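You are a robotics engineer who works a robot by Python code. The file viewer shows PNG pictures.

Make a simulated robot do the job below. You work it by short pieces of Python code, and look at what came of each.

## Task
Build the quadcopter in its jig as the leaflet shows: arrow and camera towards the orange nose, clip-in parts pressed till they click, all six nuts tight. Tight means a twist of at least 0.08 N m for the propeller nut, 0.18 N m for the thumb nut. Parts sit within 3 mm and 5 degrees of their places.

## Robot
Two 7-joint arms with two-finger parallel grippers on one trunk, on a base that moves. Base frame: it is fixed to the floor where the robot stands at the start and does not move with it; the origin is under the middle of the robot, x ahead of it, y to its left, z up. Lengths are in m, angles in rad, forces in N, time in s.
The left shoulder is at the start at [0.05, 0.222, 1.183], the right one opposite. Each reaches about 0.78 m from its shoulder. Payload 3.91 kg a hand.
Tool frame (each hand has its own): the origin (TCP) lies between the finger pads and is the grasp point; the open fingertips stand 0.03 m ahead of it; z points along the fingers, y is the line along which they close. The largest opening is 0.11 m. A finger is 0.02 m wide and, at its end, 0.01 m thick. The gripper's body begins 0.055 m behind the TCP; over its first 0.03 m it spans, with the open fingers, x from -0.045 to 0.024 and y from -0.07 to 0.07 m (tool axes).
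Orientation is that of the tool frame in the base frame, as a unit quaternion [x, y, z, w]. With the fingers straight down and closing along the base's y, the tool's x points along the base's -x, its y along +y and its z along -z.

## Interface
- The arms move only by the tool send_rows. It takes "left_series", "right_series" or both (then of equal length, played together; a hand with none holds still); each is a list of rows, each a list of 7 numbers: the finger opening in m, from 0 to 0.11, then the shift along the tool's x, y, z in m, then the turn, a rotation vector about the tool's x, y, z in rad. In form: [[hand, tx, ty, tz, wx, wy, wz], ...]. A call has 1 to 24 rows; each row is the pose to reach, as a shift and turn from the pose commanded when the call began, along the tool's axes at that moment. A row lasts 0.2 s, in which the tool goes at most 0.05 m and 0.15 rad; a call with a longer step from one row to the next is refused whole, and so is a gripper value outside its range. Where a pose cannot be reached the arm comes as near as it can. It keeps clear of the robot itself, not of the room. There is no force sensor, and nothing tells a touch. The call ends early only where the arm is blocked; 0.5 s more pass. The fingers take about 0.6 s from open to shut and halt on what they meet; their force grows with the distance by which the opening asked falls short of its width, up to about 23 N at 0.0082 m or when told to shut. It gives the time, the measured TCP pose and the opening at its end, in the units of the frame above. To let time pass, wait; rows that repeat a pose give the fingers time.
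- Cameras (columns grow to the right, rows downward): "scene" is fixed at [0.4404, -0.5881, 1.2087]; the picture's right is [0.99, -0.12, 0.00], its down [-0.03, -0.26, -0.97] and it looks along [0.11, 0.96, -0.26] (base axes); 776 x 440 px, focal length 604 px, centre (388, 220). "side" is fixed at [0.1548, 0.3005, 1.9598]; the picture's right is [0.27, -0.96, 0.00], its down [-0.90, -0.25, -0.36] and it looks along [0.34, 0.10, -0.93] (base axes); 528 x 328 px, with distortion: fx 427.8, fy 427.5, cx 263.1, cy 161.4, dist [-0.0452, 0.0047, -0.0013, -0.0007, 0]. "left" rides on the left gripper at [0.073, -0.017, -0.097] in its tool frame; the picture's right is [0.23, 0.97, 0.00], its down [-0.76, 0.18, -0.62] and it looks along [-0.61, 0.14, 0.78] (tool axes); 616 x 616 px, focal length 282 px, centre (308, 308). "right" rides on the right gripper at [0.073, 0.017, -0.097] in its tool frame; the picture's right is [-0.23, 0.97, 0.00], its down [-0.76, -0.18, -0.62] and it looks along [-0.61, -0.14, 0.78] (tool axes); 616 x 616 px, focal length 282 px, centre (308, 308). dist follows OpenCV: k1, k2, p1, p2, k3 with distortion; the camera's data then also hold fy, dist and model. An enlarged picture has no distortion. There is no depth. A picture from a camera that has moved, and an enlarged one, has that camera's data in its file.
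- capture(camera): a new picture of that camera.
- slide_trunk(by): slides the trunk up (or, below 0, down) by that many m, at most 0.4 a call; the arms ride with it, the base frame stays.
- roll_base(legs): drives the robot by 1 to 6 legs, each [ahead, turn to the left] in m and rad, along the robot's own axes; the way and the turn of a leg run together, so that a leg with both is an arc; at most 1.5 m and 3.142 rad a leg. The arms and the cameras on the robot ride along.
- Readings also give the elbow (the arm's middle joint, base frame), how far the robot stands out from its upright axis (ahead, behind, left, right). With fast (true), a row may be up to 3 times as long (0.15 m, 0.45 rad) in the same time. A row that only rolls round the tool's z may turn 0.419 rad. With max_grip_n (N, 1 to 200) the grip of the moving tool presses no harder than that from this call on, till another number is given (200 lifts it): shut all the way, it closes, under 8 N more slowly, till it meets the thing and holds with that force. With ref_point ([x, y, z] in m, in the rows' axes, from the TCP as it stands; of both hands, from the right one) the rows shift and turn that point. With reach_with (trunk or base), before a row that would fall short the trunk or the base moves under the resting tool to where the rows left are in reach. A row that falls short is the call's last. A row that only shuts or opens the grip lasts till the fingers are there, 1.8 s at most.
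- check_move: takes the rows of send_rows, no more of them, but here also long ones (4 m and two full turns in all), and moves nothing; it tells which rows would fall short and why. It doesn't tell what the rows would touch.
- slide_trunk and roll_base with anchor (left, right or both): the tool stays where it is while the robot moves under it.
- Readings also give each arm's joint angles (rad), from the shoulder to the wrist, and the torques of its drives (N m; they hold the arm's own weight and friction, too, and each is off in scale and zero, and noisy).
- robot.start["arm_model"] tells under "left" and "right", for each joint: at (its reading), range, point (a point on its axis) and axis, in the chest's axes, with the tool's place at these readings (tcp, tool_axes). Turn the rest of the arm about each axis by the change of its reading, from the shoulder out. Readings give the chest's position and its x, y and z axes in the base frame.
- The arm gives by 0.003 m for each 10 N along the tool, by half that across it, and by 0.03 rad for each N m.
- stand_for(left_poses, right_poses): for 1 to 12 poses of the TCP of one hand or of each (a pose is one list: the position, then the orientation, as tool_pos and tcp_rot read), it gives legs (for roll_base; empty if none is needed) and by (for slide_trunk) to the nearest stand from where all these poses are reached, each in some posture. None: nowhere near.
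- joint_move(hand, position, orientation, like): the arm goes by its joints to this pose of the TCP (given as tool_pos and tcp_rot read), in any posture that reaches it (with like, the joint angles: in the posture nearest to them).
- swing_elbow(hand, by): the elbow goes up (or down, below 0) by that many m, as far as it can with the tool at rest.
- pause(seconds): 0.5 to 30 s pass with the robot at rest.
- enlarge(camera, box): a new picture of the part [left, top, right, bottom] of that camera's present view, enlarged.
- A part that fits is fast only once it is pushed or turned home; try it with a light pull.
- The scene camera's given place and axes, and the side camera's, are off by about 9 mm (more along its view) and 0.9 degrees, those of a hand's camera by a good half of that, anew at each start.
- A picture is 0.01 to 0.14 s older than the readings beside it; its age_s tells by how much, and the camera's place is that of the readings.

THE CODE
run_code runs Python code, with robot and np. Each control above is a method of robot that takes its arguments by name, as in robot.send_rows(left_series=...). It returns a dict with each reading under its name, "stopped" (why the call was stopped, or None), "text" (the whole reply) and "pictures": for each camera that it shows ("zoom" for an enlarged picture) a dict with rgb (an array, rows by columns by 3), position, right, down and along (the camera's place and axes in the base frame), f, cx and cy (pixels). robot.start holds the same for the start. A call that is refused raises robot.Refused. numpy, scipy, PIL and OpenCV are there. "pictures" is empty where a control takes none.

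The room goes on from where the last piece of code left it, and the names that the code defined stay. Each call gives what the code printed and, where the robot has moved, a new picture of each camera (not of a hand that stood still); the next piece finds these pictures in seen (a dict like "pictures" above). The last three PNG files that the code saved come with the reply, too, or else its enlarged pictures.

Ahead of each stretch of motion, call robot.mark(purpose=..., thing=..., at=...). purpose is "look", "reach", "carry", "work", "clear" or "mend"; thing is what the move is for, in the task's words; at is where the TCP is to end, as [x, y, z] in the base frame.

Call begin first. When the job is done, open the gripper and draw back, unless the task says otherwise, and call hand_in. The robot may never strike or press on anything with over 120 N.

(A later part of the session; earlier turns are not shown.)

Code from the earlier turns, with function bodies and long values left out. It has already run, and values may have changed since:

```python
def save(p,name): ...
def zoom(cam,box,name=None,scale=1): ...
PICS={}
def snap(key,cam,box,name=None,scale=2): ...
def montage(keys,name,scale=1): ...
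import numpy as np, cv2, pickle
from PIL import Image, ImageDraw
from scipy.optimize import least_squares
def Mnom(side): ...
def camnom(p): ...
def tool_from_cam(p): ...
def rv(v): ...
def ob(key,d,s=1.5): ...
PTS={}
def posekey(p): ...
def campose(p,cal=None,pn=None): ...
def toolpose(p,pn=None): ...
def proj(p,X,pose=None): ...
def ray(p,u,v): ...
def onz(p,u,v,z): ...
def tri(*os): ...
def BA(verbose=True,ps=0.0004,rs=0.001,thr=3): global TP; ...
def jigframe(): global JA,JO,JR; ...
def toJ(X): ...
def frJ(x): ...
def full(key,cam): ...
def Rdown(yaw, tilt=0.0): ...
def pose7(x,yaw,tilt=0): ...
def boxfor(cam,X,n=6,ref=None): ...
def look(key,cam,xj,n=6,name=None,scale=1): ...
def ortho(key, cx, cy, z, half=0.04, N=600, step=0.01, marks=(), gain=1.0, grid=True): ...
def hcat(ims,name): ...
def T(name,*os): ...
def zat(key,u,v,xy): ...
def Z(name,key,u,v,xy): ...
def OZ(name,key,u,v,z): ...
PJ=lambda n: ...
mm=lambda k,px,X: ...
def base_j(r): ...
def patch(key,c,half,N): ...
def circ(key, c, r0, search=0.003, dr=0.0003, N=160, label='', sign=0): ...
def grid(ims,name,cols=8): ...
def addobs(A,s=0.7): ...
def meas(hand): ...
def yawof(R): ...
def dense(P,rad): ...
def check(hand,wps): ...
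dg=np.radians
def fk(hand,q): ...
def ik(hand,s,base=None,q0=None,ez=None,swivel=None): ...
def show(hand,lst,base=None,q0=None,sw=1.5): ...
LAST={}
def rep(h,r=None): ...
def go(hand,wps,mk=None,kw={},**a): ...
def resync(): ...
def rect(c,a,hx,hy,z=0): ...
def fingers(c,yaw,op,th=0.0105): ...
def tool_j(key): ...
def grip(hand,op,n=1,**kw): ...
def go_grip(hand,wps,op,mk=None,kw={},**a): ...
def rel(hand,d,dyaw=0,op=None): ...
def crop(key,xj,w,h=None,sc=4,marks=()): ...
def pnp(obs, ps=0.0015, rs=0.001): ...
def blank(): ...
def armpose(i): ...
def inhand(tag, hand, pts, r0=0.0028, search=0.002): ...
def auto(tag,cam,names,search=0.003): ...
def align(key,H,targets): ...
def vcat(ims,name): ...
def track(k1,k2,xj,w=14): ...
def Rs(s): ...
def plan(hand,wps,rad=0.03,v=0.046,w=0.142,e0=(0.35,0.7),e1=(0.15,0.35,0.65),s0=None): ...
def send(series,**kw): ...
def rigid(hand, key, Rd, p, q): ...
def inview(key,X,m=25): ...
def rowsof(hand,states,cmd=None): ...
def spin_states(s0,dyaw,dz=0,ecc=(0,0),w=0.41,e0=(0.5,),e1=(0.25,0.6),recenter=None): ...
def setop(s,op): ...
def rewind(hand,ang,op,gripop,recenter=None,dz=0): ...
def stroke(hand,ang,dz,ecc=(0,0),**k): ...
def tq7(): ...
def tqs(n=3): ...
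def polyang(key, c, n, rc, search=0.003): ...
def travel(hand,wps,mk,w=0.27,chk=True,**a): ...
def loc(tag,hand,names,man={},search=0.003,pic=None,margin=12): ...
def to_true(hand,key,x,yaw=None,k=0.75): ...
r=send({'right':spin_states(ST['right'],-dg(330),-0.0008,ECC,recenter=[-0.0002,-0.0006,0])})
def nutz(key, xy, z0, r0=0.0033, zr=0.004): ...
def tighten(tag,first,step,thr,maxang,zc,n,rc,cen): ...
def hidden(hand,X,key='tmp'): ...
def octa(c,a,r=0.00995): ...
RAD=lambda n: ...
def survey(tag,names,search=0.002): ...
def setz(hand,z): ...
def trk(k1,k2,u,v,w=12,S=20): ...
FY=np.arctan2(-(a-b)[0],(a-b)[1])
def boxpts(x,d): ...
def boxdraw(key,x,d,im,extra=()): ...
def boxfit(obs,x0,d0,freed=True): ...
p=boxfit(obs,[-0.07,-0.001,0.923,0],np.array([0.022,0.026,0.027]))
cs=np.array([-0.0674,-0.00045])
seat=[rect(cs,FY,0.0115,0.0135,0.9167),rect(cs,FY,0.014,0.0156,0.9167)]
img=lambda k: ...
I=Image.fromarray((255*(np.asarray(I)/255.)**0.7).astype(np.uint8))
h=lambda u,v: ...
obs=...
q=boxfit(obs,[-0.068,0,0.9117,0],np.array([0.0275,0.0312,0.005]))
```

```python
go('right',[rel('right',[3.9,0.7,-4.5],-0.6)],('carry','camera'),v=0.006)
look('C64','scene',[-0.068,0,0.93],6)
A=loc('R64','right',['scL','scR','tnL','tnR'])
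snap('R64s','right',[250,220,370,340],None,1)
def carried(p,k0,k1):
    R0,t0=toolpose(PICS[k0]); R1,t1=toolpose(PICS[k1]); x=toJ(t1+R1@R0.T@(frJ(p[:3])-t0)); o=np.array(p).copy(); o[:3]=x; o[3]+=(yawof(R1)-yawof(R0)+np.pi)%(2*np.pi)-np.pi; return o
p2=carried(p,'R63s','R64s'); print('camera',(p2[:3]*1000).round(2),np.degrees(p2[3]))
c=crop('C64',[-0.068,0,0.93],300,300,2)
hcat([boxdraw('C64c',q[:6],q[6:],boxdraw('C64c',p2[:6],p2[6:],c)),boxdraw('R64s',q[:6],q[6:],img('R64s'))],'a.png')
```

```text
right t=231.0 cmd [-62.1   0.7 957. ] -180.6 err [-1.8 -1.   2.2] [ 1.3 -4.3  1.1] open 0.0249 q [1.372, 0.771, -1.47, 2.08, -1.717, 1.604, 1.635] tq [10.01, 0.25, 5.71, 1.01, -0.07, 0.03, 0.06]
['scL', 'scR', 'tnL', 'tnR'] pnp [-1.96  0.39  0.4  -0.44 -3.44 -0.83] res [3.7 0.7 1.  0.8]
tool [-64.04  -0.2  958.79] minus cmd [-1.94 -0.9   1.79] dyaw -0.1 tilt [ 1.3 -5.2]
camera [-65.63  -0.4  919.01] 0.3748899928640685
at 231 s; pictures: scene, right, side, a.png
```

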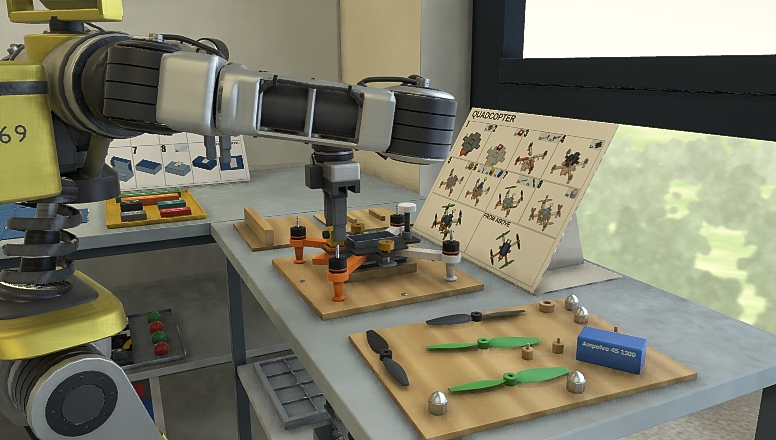

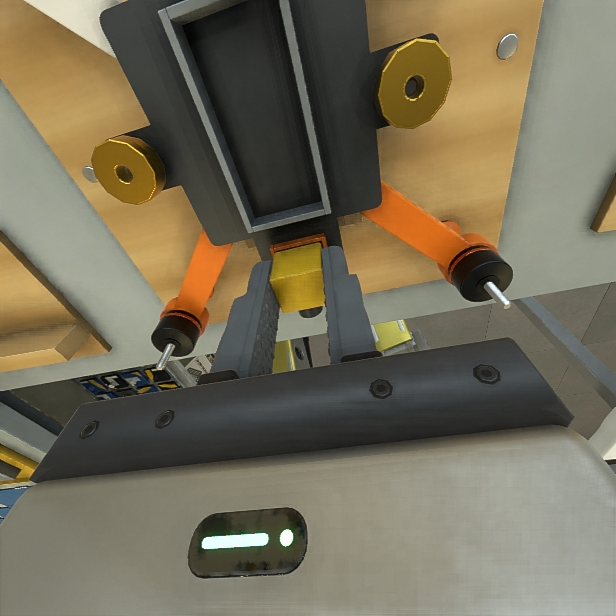

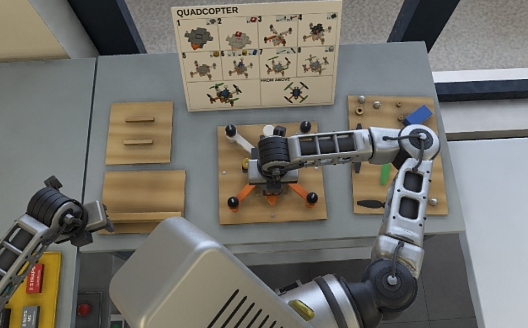

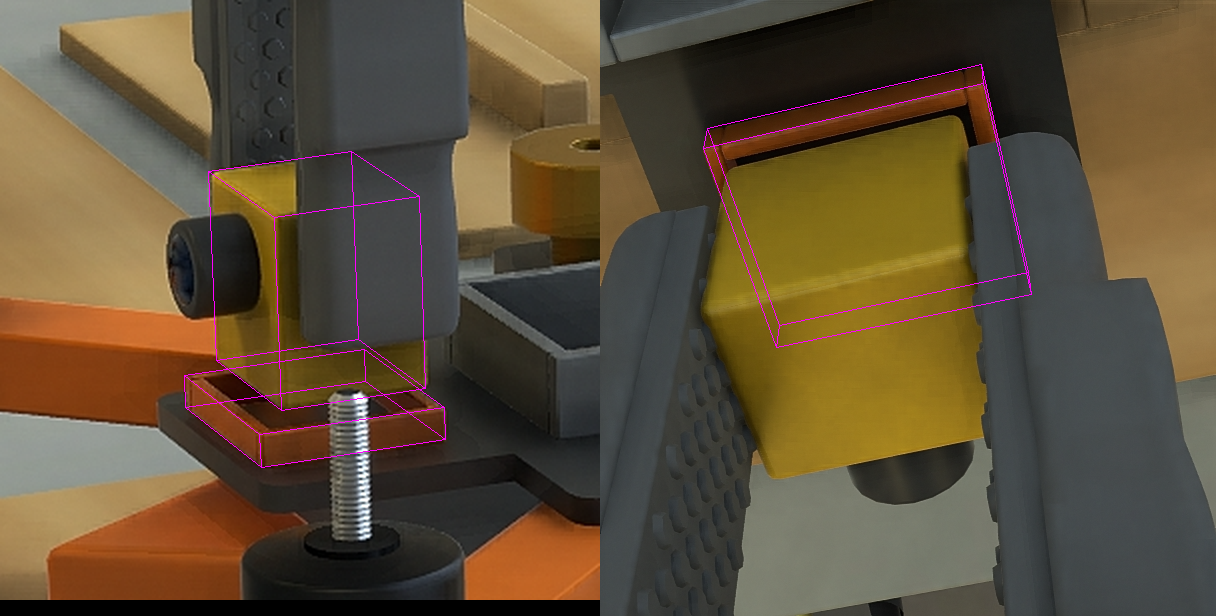

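```python
go('right',[rel('right',[-0.9,-0.15,-1.2],-0.2),rel('right',[-0.9,-0.15,-5.0],-0.2)],('carry','camera'),v=0.003,rad=0.0005)
look('C65','scene',[-0.068,0,0.93],6)
A=loc('R65','right',['scL','scR','tnL','tnR'])
snap('R65s','right',[250,220,370,340],None,1)
p2=carried(p,'R63s','R65s'); print('camera',(p2[:3]*1000).round(2),np.degrees(p2[3]))
c=crop('C65',[-0.068,0,0.93],300,300,2)
hcat([c,img('R65s')],'a.png')
```

```text
right t=232.1 cmd [-63.    0.5 952. ] -180.8 err [-0.5 -0.9  4.1] [ 0.9 -6.3  2.6] open 0.0249 q [1.365, 0.77, -1.475, 2.079, -1.726, 1.6, 1.637] tq [7.72, 0.38, 3.63, 0.72, -0.35, -0.25, 0.01]
['scL', 'scR', 'tnL', 'tnR'] pnp [-2.04  1.15  0.56  0.07 -3.42  0.03] res [3.  1.  1.4 0.7]
tool [-64.65   0.37 955.66] minus cmd [-1.65 -0.18  3.66] dyaw 0.08 tilt [ 1.2 -6.6]
camera [-66.19   0.17 915.87] 0.3473733809185053
at 232 s; pictures: scene, right, side, a.png
```

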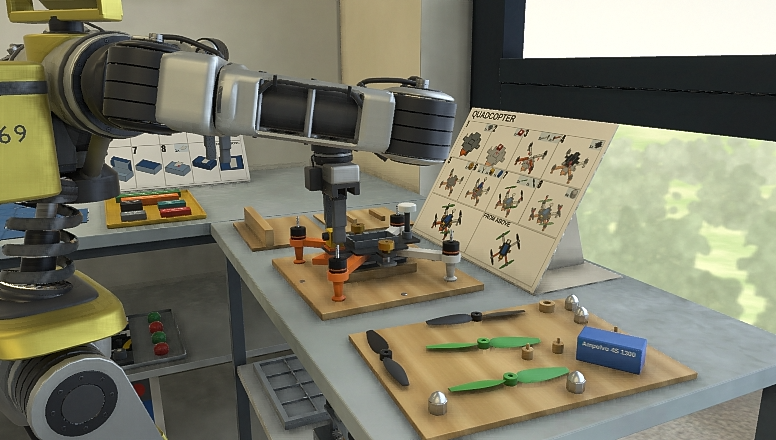

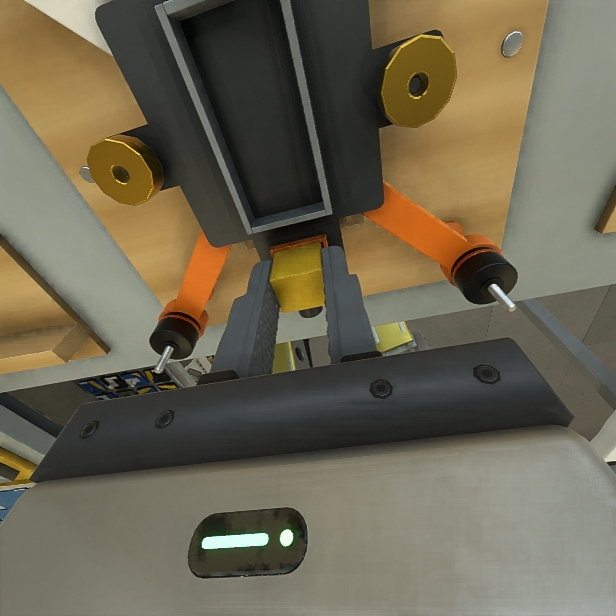

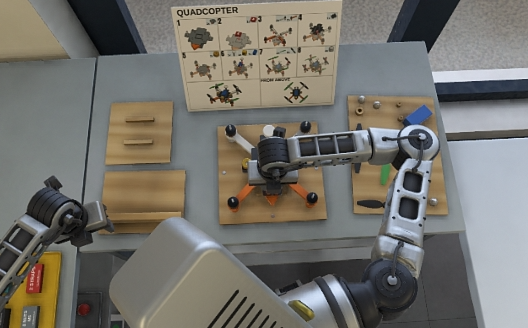

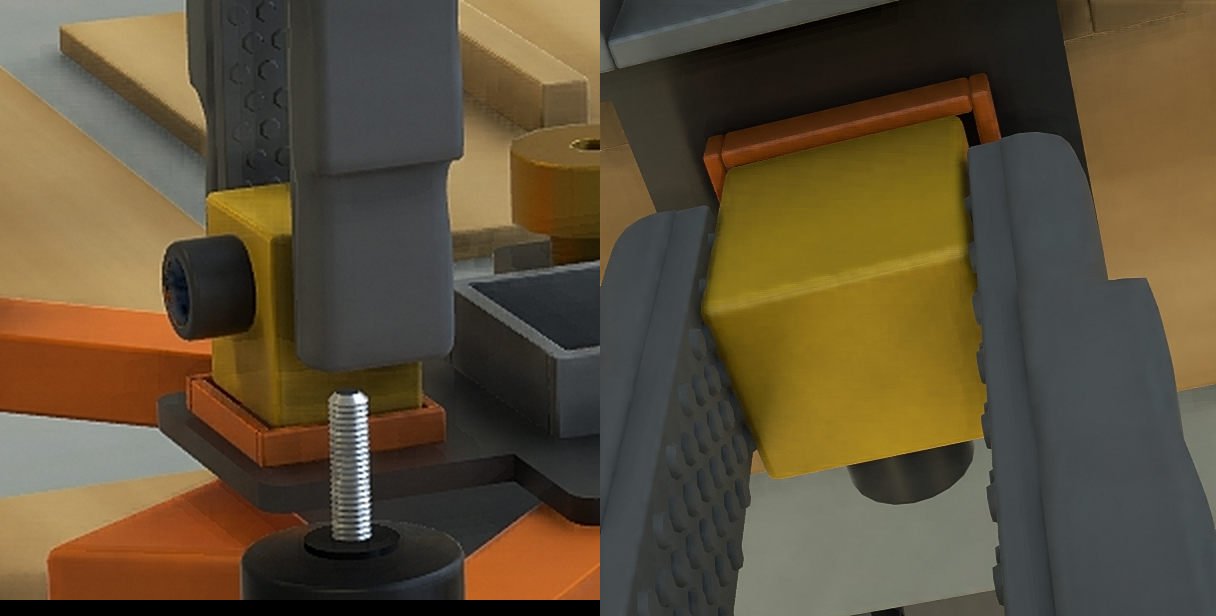

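```python
go('right',[rel('right',[-0.6,-1.1,1.0],-0.2),rel('right',[-0.6,-1.1,-1.5],-0.2)],('carry','camera'),v=0.002,rad=0.0003)
look('C66','scene',[-0.068,0,0.93],6)
A=loc('R66','right',['scL','scR','tnL','tnR'])
snap('R66s','right',[250,220,370,340],None,1)
p2=carried(p,'R63s','R66s'); print('camera',(p2[:3]*1000).round(2),np.degrees(p2[3]))
c=crop('C66',[-0.068,0,0.93],300,300,2)
hcat([c,img('R66s')],'a.png')
```

```text
right t=233.4 cmd [-63.6  -0.6 950.5] -181.0 err [ 0.5 -1.1  3.2] [ 2.  -0.3 -0.1] open 0.0249 q [1.36, 0.775, -1.477, 2.08, -1.73, 1.595, 1.641] tq [8.8, 2.04, 5.18, 0.12, -0.17, 0.13, -0.02]
['scL', 'scR', 'tnL', 'tnR'] pnp [-1.68 -0.92  0.97 -0.23 -4.17  0.3 ] res [2.3 0.7 1.5 0.4]
tool [-64.95  -0.85 952.68] minus cmd [-1.35 -0.3   2.18] dyaw -0.11 tilt [ 0.7 -7.1]
camera [-66.47  -1.06 912.9 ] -0.03711623484318238
at 233 s; pictures: scene, side, a.png
```

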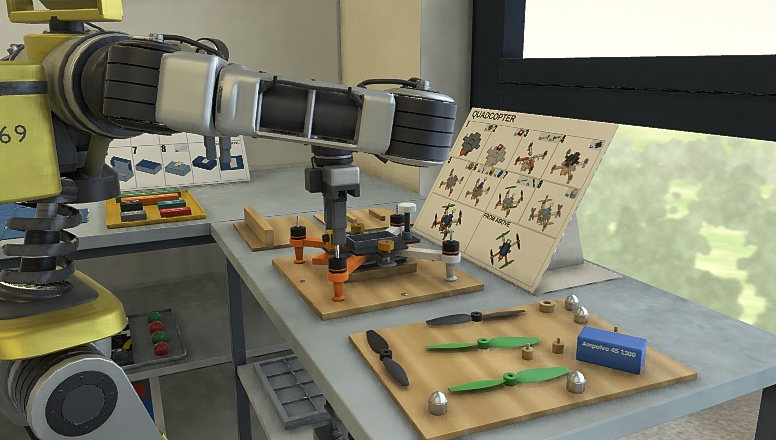

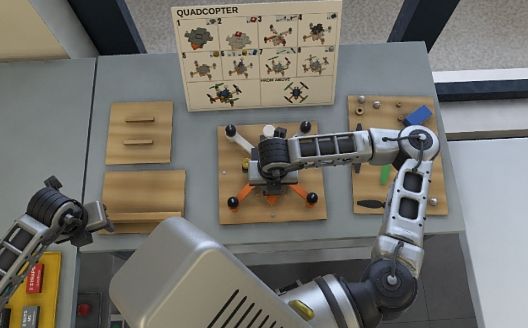

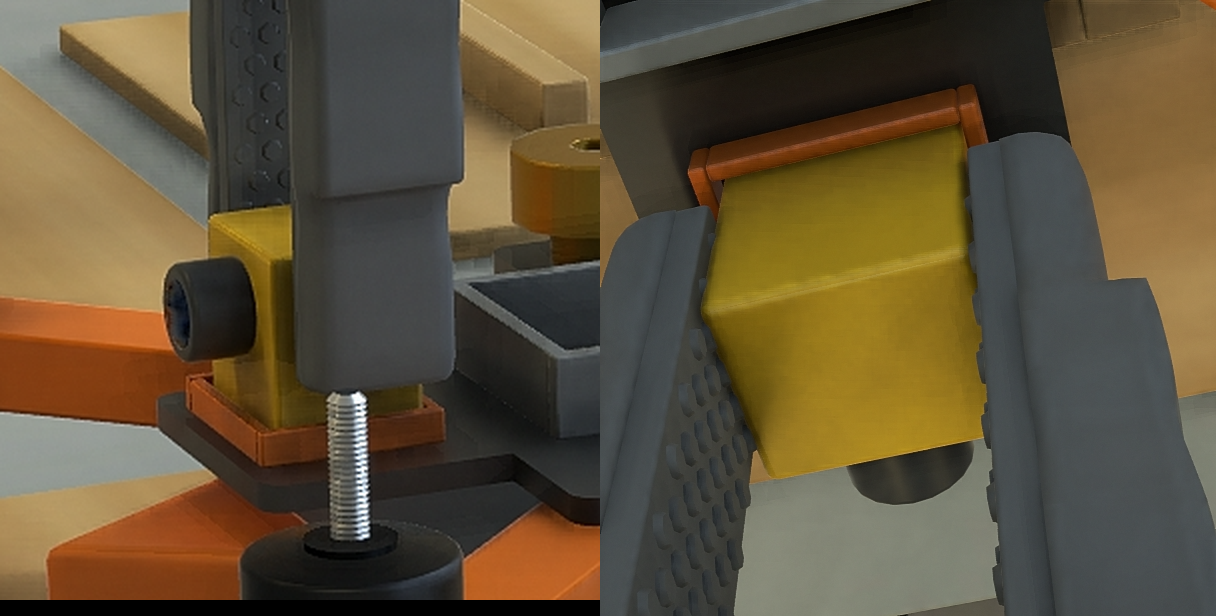

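```python
go('right',[rel('right',[-0.2,0.4,-9.8])],('work','camera'),v=0.005)
look('C67','scene',[-0.068,0,0.93],6)
A=loc('R67','right',['scL','scR','tnL','tnR'])
snap('R67s','right',[250,220,370,340],None,1)
p2=carried(p,'R63s','R67s'); print('camera',(p2[:3]*1000).round(2),np.degrees(p2[3]))
uv=proj('C67',frJ([-0.068,0,0.93])).astype(int); ul,vl=uv[0]-150+95,uv[1]-150+155
print('lens',trk('C66','C67',ul,vl,22,10),'seat',trk('C66','C67',uv[0]-150+130,uv[1]-150+228,10,8),'finger',trk('C66','C67',uv[0]-150+218,uv[1]-150+95,12,10))
c=crop('C67',[-0.068,0,0.93],300,300,2)
hcat([c,img('R67s')],'a.png')
```

```text
right t=234.5 cmd [-63.8  -0.2 940.7] -181.0 err [-1.  -0.7 11.7] [  4.2 -10.9   4.1] open 0.0249 q [1.354, 0.773, -1.478, 2.082, -1.742, 1.592, 1.641] tq [2.92, 1.44, 0.14, -0.02, -0.37, -0.42, -0.07]
['scL', 'scR', 'tnL', 'tnR'] pnp [-1.51  1.55  0.42 -1.04 -1.6  -0.97] res [3.5 0.1 1.2 0.2]
tool [-65.29  -0.4  951.74] minus cmd [-1.49 -0.25 11.04] dyaw -0.01 tilt [ 2.3 -8.8]
camera [-66.74  -0.55 911.96] 0.058933687661659705
lens (np.float64(-1.75), np.float64(-2.75), 0.98) seat (np.float64(0.0), np.float64(-0.75), 0.98) finger (np.float64(-2.0), np.float64(-3.5), 0.99)
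at 235 s; pictures: scene, side, a.png
```

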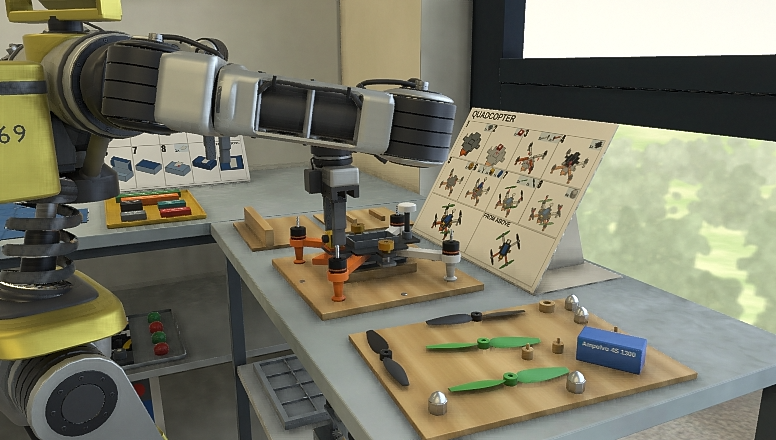

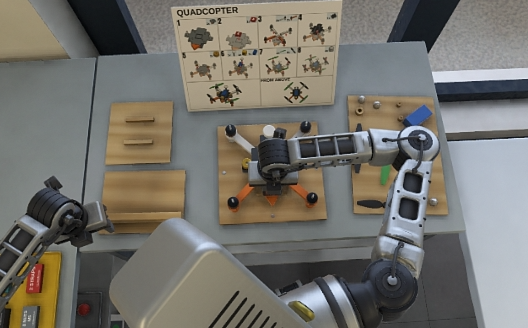

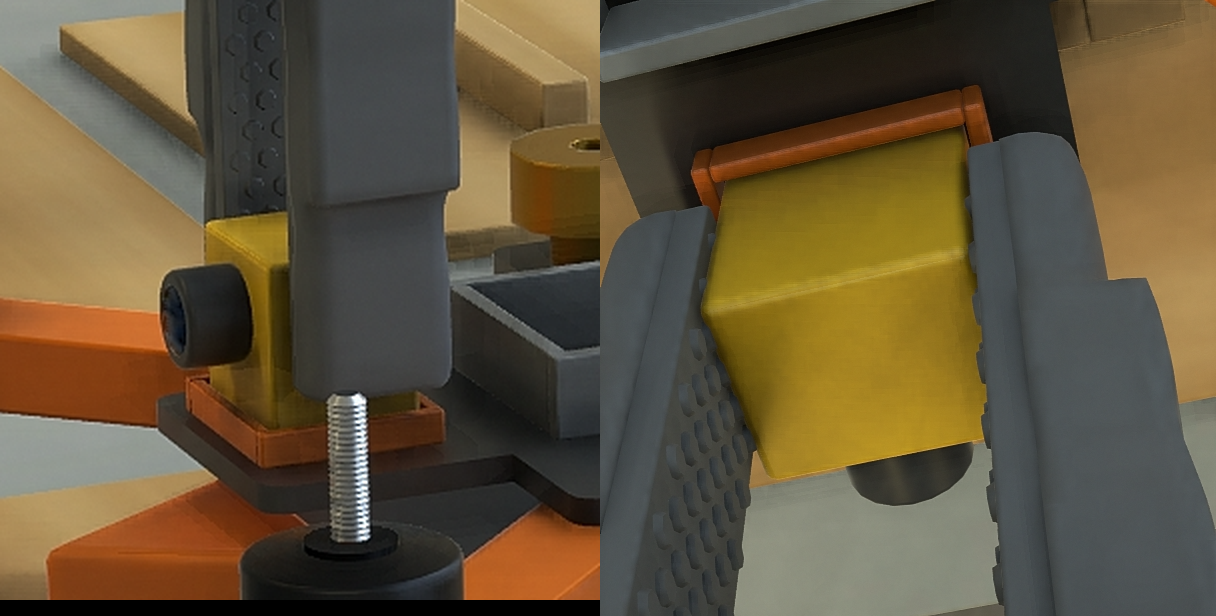

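```python
go('right',[setz('right',0.9536)],('work','camera'),v=0.008)
look('C68','scene',[-0.068,0,0.93],6)
print('lens',trk('C67','C68',ul,vl,22,10),'seat',trk('C67','C68',uv[0]-150+130,uv[1]-150+228,10,8),'finger',trk('C67','C68',uv[0]-150+218,uv[1]-150+98,12,10))
hcat([crop(k,[-0.068,0,0.93],300,300,2) for k in('C67','C68')],'a.png')
```

```text
right t=235.9 cmd [-63.8  -0.2 953.6] -181.0 err [-0.8 -1.9  0.6] [ 0.9 -6.3 -0.1] open 0.025 q [1.36, 0.777, -1.473, 2.087, -1.731, 1.599, 1.644] tq [10.76, 0.28, 5.36, 1.01, 0.02, 0.13, 0.07]
lens (np.float64(0.0), np.float64(6.0), 0.98) seat (np.float64(-1.0), np.float64(-0.5), 0.96) finger (np.float64(0.5), np.float64(5.5), 0.99)
at 236 s; pictures: scene, side, a.png
```

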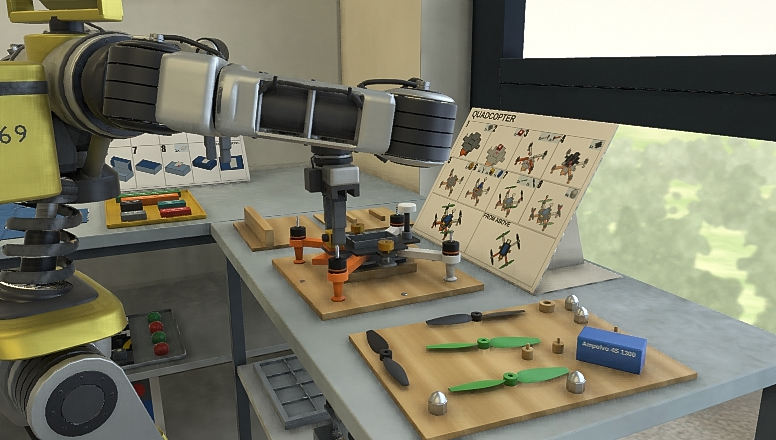

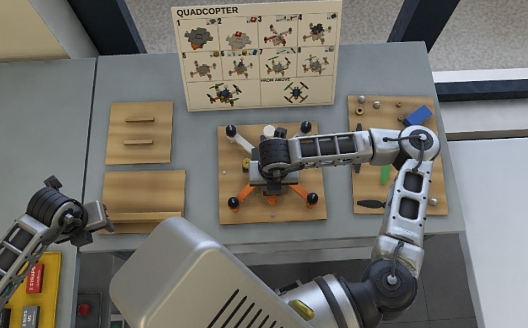

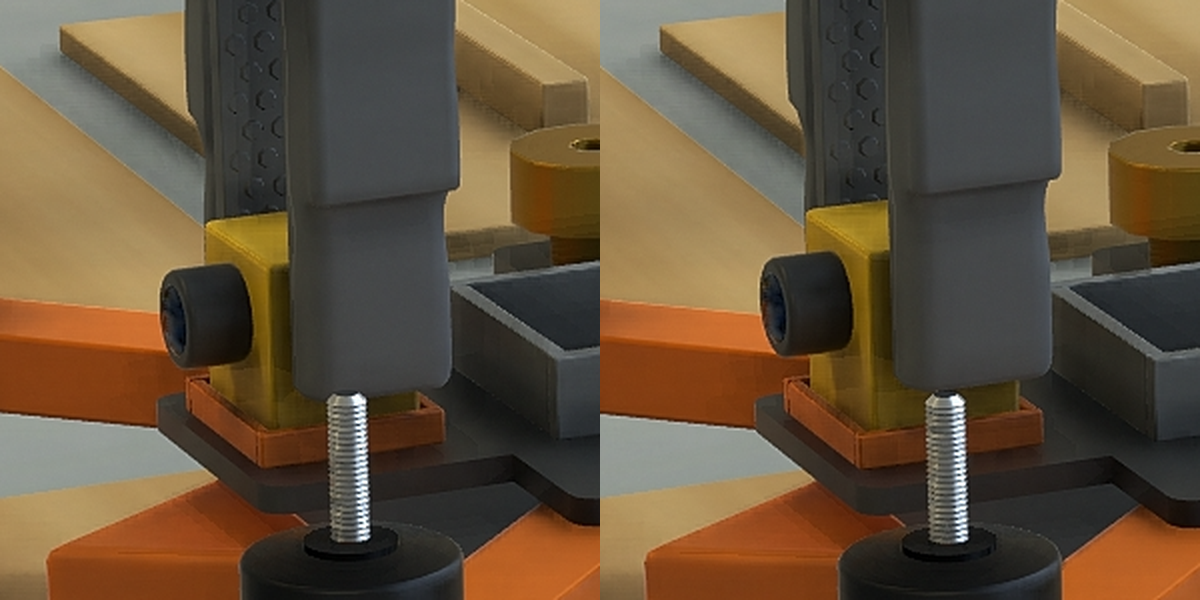

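```python
go('right',[rel('right',[0,0.5,5.0])],('mend','camera'),v=0.006)
look('C69','scene',[-0.068,0,0.93],6)
survey('S17',['tnR'])
A=loc('R69','right',['scL','scR'])
snap('R69s','right',[250,220,370,340],None,1)
p2=carried(p,'R63s','R69s'); print('camera',(p2[:3]*1000).round(2),np.degrees(p2[3]))
c=crop('C69',[-0.068,0,0.93],300,300,2)
print('lens',trk('C67','C69',ul,vl,22,30),'seat',trk('C67','C69',uv[0]-150+130,uv[1]-150+228,10,8))
hcat([boxdraw('C69c',q[:6],q[6:],boxdraw('C69c',p2[:6],p2[6:],c)),boxdraw('R69s',q[:6],q[6:],img('R69s'))],'a.png')
```

```text
right t=236.7 cmd [-63.8   0.3 958.6] -181.0 err [-0.5 -1.3  1.6] [ 0.9 -6.3 -0.1] open 0.025 q [1.37, 0.771, -1.464, 2.084, -1.717, 1.611, 1.646] tq [10.48, 0.16, 5.42, 0.79, 0.11, 0.16, 0.04]
tnR [ -1.02 -58.13 929.8 ] r 3.12
['scL', 'scR'] pnp [-2.07  0.73 -1.21  0.05  0.11  0.06] res [0.  0.1]
tool [-64.45  -0.48 959.09] minus cmd [-0.65 -0.83  0.49] dyaw 0.02 tilt [ 0.8 -2.9]
camera [-66.14  -0.69 919.31] 0.09344338400257207
lens (np.float64(-0.5), np.float64(27.0), 0.93) seat (np.float64(-1.0), np.float64(-0.5), 0.95)
at 237 s; pictures: scene, right, side, a.png
```

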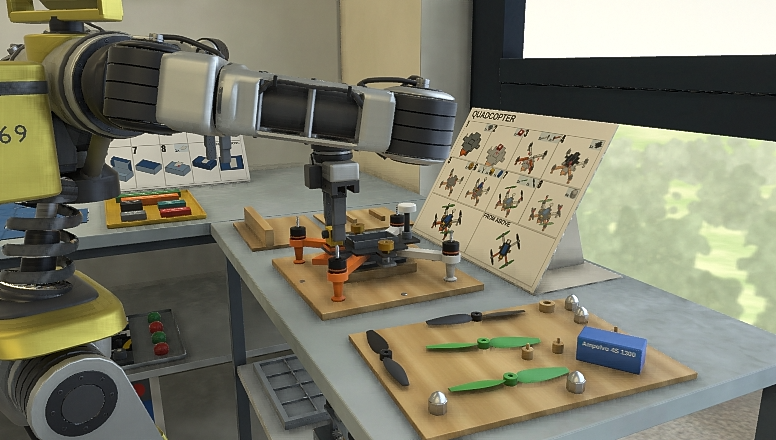

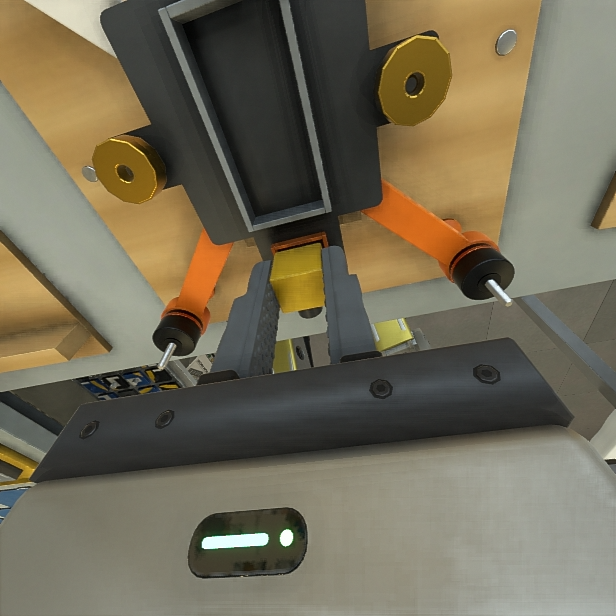

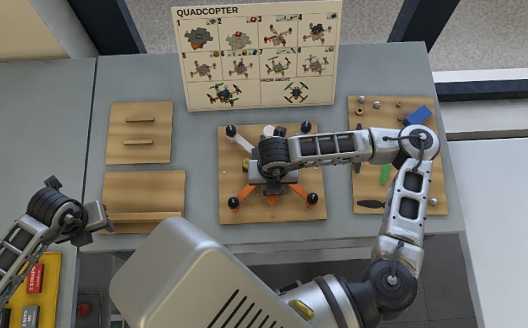

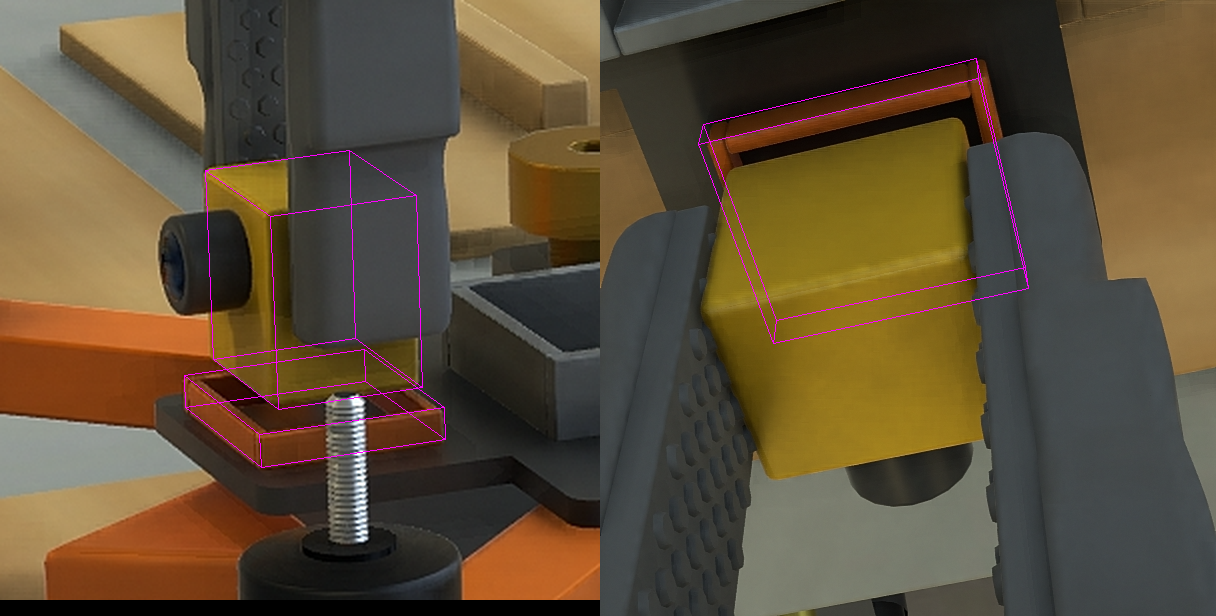

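```python
PTS['tnR']=frJ([0.0002,-0.0601,0.9298])
go('right',[[-0.0640,-0.0006,0.9570,dg(-181.1)],[-0.0640,-0.0006,0.9495,dg(-181.1)]],('mend','camera'),v=0.003,rad=0.0005)
look('C70','scene',[-0.068,0,0.93],6)
snap('R70s','right',[250,220,370,340],None,1)
def camtrk(k): print(k,'lens',trk('C67',k,ul,vl,22,30),'seat',trk('C67',k,uv[0]-150+130,uv[1]-150+228,10,8),'finger',trk('C67',k,uv[0]-150+218,uv[1]-150+98,12,30))
camtrk('C70')
hcat([crop('C70',[-0.068,0,0.93],300,300,2),img('R70s')],'a.png')
```

```text
right t=238.0 cmd [-64.   -0.6 949.5] -181.1 err [ 0.1 -1.7  1.4] [ 0.9 -6.3  1.6] open 0.025 q [1.354, 0.773, -1.475, 2.084, -1.738, 1.597, 1.644] tq [8.04, 0.46, 4.25, 0.69, -0.44, -0.38, 0.04]
C70 lens (np.float64(-0.25), np.float64(1.75), 0.98) seat (np.float64(-1.25), np.float64(0.0), 0.95) finger (np.float64(-0.25), np.float64(1.25), 0.99)
at 238 s; pictures: scene, right, side, a.png
```

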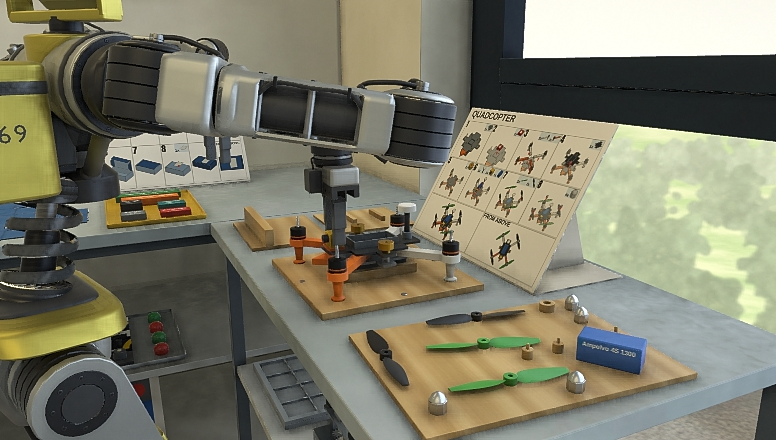

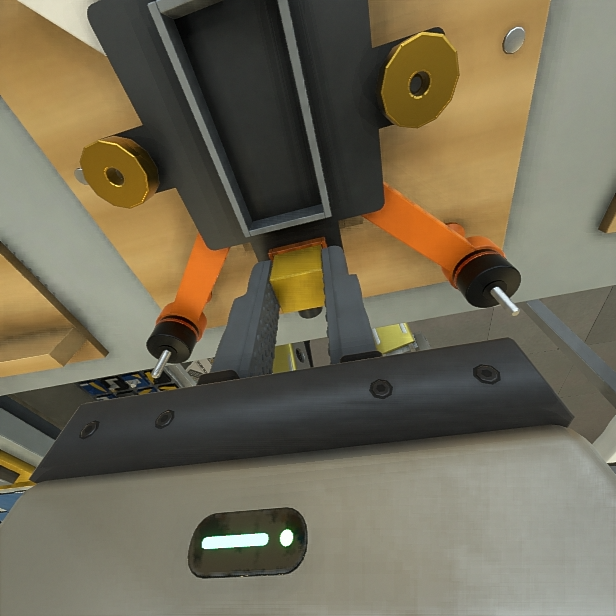

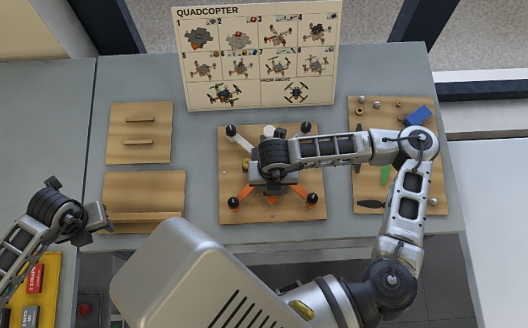

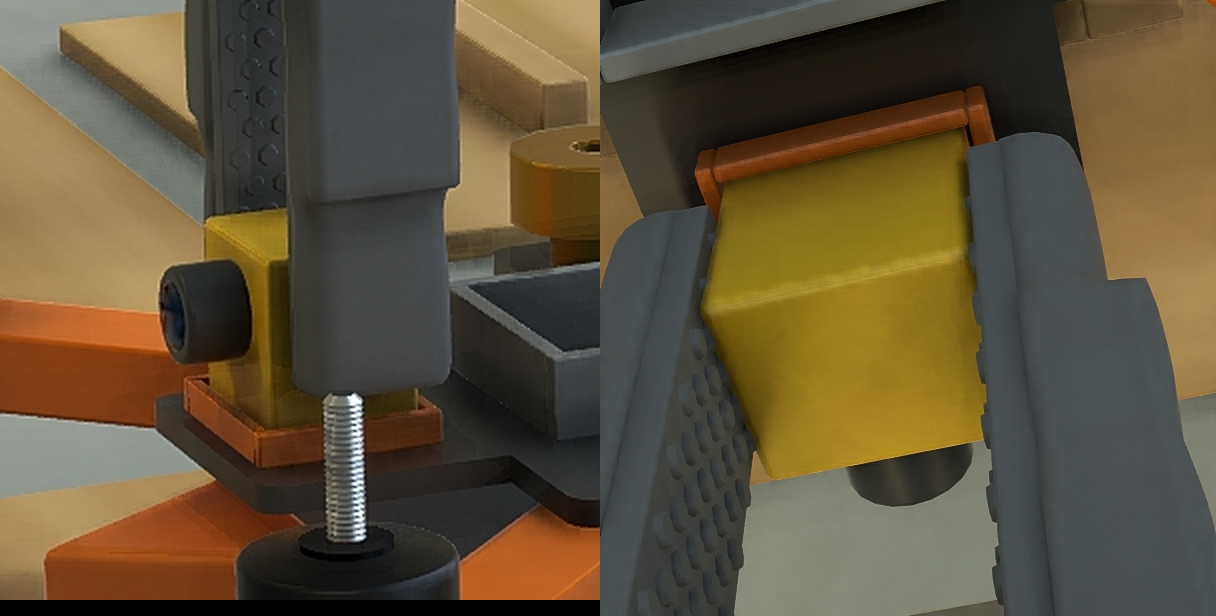

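```python
go('right',[rel('right',[-0.2,-0.3,-14.5])],('work','camera'),v=0.005)
look('C71','scene',[-0.068,0,0.93],6)
snap('R71s','right',[250,220,370,340],None,1)
camtrk('C71')
hcat([crop('C71',[-0.068,0,0.93],300,300,2),img('R71s')],'a.png')
```

```text
right t=239.5 cmd [-64.2  -0.9 935. ] -181.1 err [-1.6 -0.9 11.5] [  3.8 -12.9   5.9] open 0.0252 q [1.342, 0.771, -1.48, 2.079, -1.758, 1.588, 1.641] tq [2.14, 0.38, -0.89, -1.27, -0.51, -0.86, 0.06]
C71 lens (np.float64(-0.5), np.float64(0.25), 0.99) seat (np.float64(-1.0), np.float64(0.0), 0.94) finger (np.float64(7.5), np.float64(30.0), 0.78)
at 240 s; pictures: scene, right, side, a.png
```

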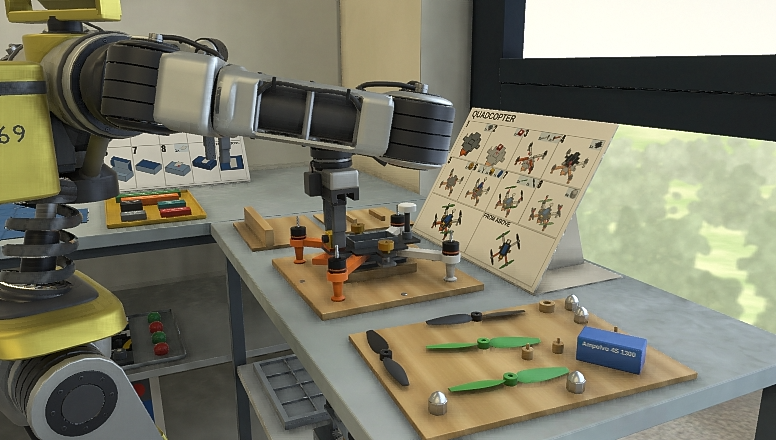

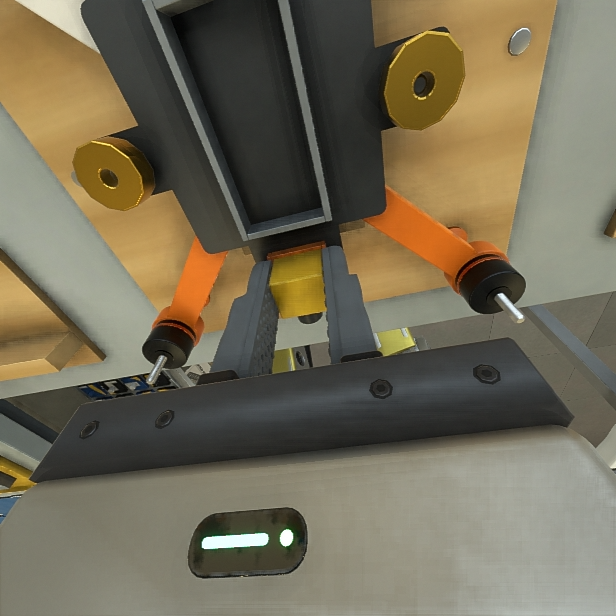

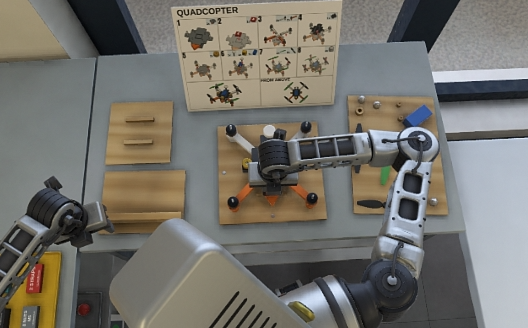

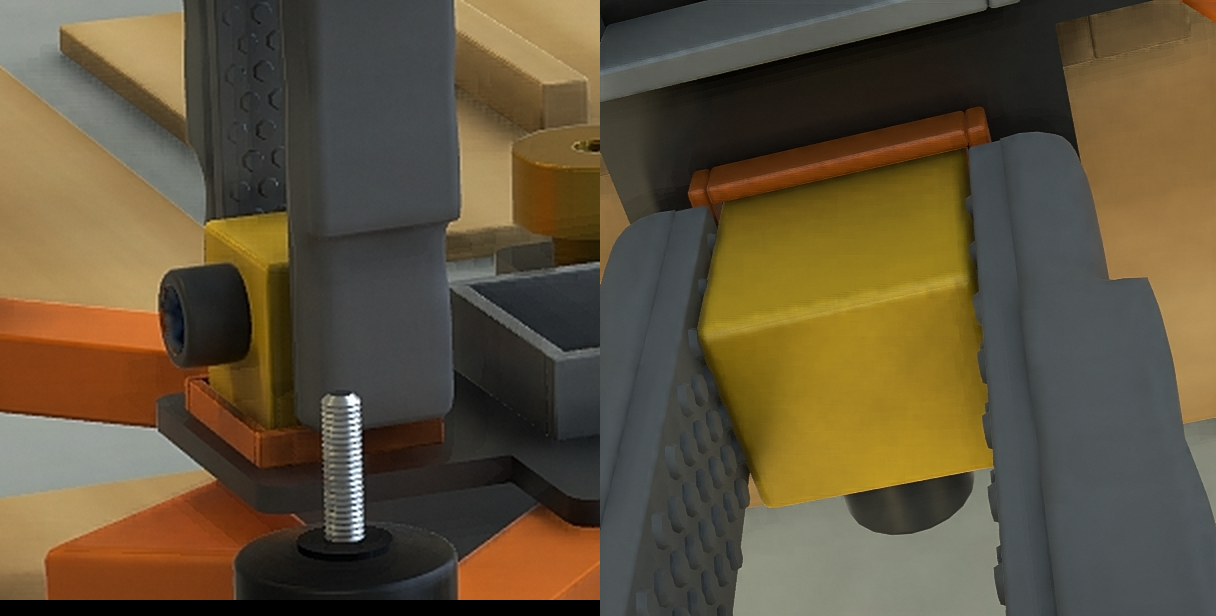

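```python
go('right',[[-0.0640,-0.0006,0.9475]],('work','camera'),v=0.005)
look('C72','scene',[-0.068,0,0.93],6)
def camtrk(k): print(k,'lens',trk('C71',k,ul,vl,22,20),'seat',trk('C71',k,uv[0]-150+130,uv[1]-150+228,10,8),'finger',trk('C71',k,uv[0]-150+218,uv[1]-150+111,12,12))
camtrk('C72')
go('right',[setz('right',0.9490)],('work','camera'),v=0.001)
look('C73','scene',[-0.068,0,0.93],6); camtrk('C73')
hcat([crop(k,[-0.068,0,0.93],200,300,2) for k in('C71','C72','C73')],'a.png')
```

```text
right t=240.8 cmd [-64.   -0.6 947.5] -181.1 err [-1.7 -1.6 -1. ] [  2.2 -10.5   5.9] open 0.0249 q [1.342, 0.775, -1.478, 2.087, -1.756, 1.59, 1.641] tq [9.52, 1.43, 5.06, 1.36, 0.37, 0.31, 0.12]
C72 lens (np.float64(0.5), np.float64(0.5), 0.99) seat (np.float64(0.25), np.float64(0.25), 0.97) finger (np.float64(0.75), np.float64(-0.5), 0.96)
right t=242.1 cmd [-64.   -0.6 949. ] -181.1 err [-1.1 -0.3  1. ] [ 2.9 -6.6  1.6] open 0.0249 q [1.347, 0.773, -1.473, 2.082, -1.744, 1.597, 1.644] tq [10.24, 0.68, 5.35, 1.41, 0.07, 0.12, -0.02]
C73 lens (np.float64(-1.0), np.float64(10.0), 0.97) seat (np.float64(-1.0), np.float64(0.25), 0.97) finger (np.float64(-0.75), np.float64(8.25), 0.7)
at 242 s; pictures: scene, right, side, a.png
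```

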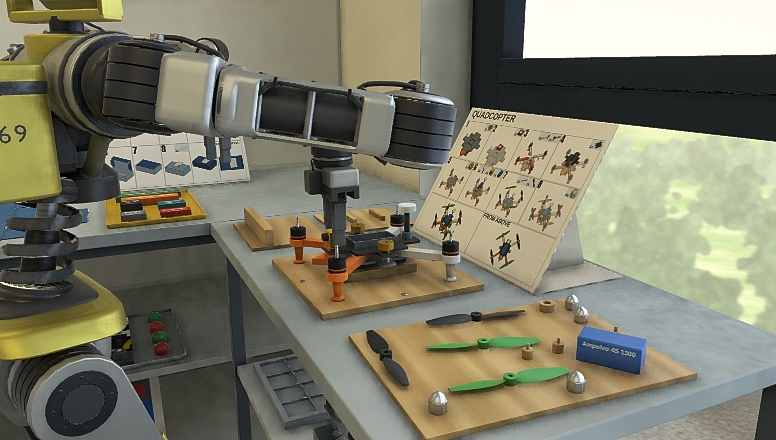

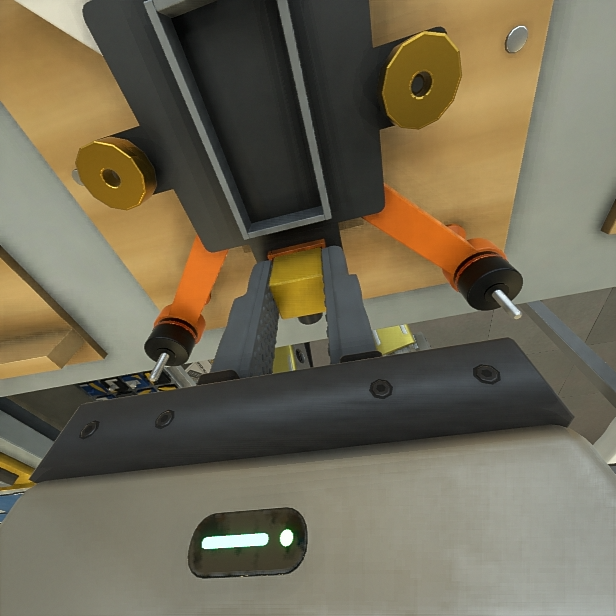

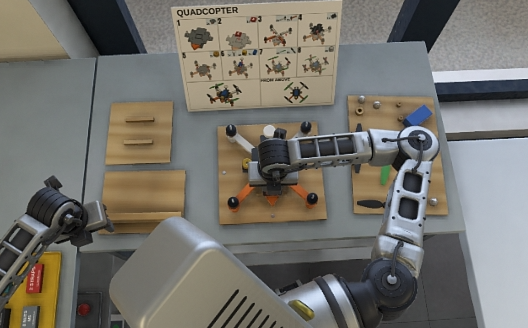

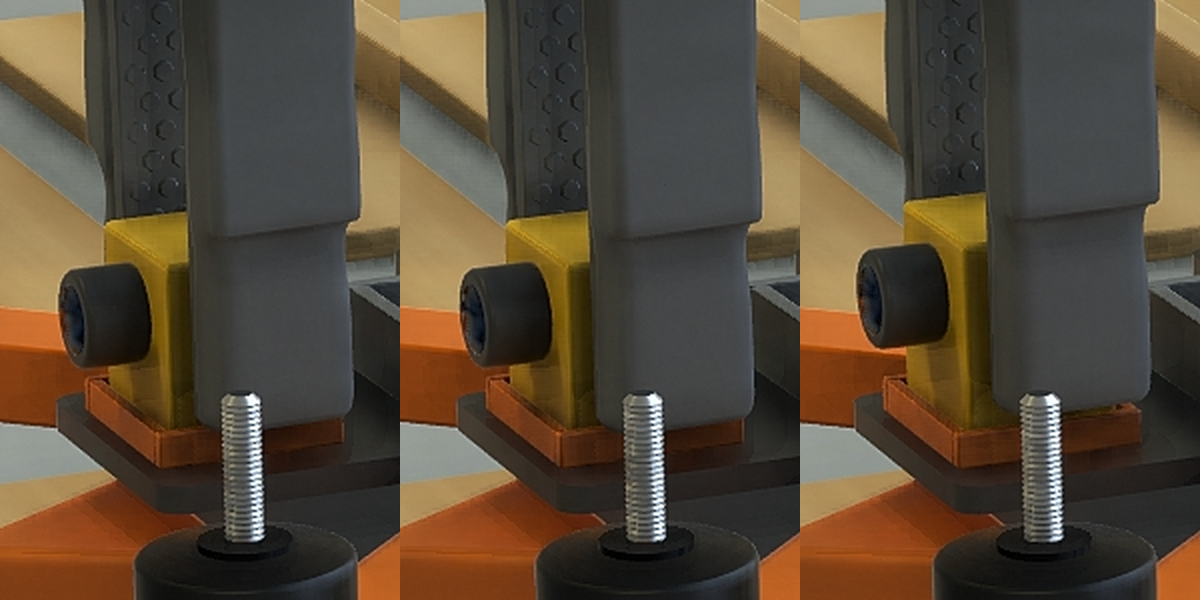

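```python
import time
t0=time.time(); Q=[]
for i in range(8):
    r=robot.capture(camera='side'); Q.append(r['right_joint torques'])
print(np.array(Q)); print(time.time()-t0); print([k for k in r.keys()]); print(r['text'][:1500])
hcat([img(k).crop((60,40,420,260)) for k in('R66s','R67s','R70s','R71s')],'a.png')
```

```text
Traceback (most recent call last):
  File "code124", line 4, in <module>
    r=robot.capture(camera='side'); Q.append(r['right_joint torques'])
                                             ~^^^^^^^^^^^^^^^^^^^^^^^
KeyError: 'right_joint torques'
at 242 s; pictures: none, as the robot has not moved
```

```python
print([k for k in r.keys()]); print(r['text'][:1200])
print(LAST['r']['text'])
hcat([img(k).crop((60,40,420,260)) for k in('R66s','R67s','R70s','R71s')],'a.png')
```

```text
['stopped', 'text', 'taken', 'pictures']
taken
time_s: 242.1
left_tool_pos: [0.2299, 0.7156, 1.0394]
left_tcp_rot: [0.952, 0.307, 0.002, 0.001]
left_opening: 0.0541
left_joint angles: [2.035, 1.093, -1.967, 2.016, -1.374, 1.499, 0.84]
left_joint torques: [9.6, -2.59, 5.32, -0.94, 0.02, -0.04, -0.02]
left_elbow: [-0.0589, 0.7581, 1.2477]
right_tool_pos: [0.4658, 0.3762, 0.95]
right_tcp_rot: [0.988, 0.157, 0.003, -0.002]
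right_opening: 0.0249
right_joint angles: [1.347, 0.773, -1.473, 2.082, -1.744, 1.597, 1.644]
right_joint torques: [10.24, 0.68, 5.35, 1.41, 0.07, 0.12, -0.02]
right_elbow: [0.5566, 0.1044, 1.1365]
right joints allow a turn about the tool's z of: [1.396, -4.538]
trunk travel left (down, up): [-0.427, 0.055]
robot x, y, heading: [0.0869, 0.2655, 0.659]
stands out: [0.491, 0.293, 0.546, 0.477]
chest position: [0.0862, 0.2631, 1.1837]
chest axes: [[0.7902, 0.6128, 0.0], [-0.6128, 0.7902, 0.0], [0.0, 0.0, 1.0]]
at 242 s; pictures: a.png
```

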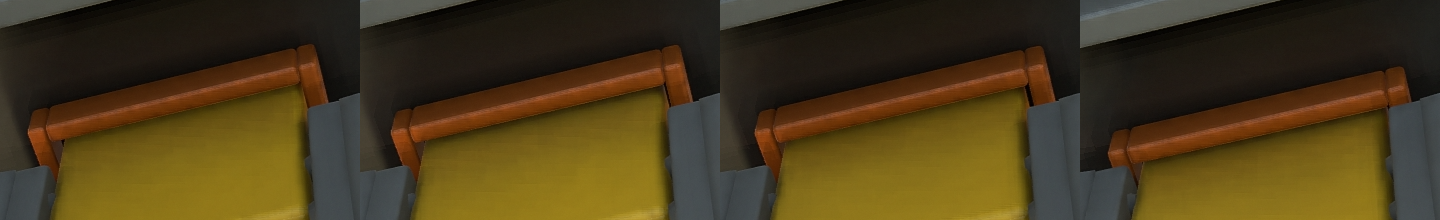

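```python
go('right',[[-0.0641,-0.0008,0.9535]],('mend','camera'),v=0.004)
go('right',[[-0.0641,-0.0008,0.9465]],('mend','camera'),v=0.003)
look('C74','scene',[-0.068,0,0.93],6); camtrk('C74')
snap('R74s','right',[250,220,370,340],None,1)
hcat([crop('C74',[-0.068,0,0.93],300,300,2),img('R74s')],'a.png')
```

```text
right t=243.1 cmd [-64.1  -0.8 953.5] -181.1 err [-1.9 -1.2  1. ] [ 2.9 -6.6  1.6] open 0.0249 q [1.354, 0.777, -1.466, 2.089, -1.735, 1.604, 1.644] tq [9.43, 0.9, 5.53, 1.26, -0.02, -0.08, 0.02]
right t=244.5 cmd [-64.1  -0.8 946.5] -181.1 err [-1.2 -1.7  1. ] [ 2.9 -6.6  1.6] open 0.0249 q [1.342, 0.775, -1.473, 2.086, -1.751, 1.592, 1.642] tq [8.6, 1.97, 4.51, 1.67, 0.18, 0.28, 0.03]
C74 lens (np.float64(-1.5), np.float64(2.75), 0.98) seat (np.float64(-1.0), np.float64(0.0), 0.97) finger (np.float64(-1.25), np.float64(1.0), 0.95)
at 245 s; pictures: scene, side, a.png
```

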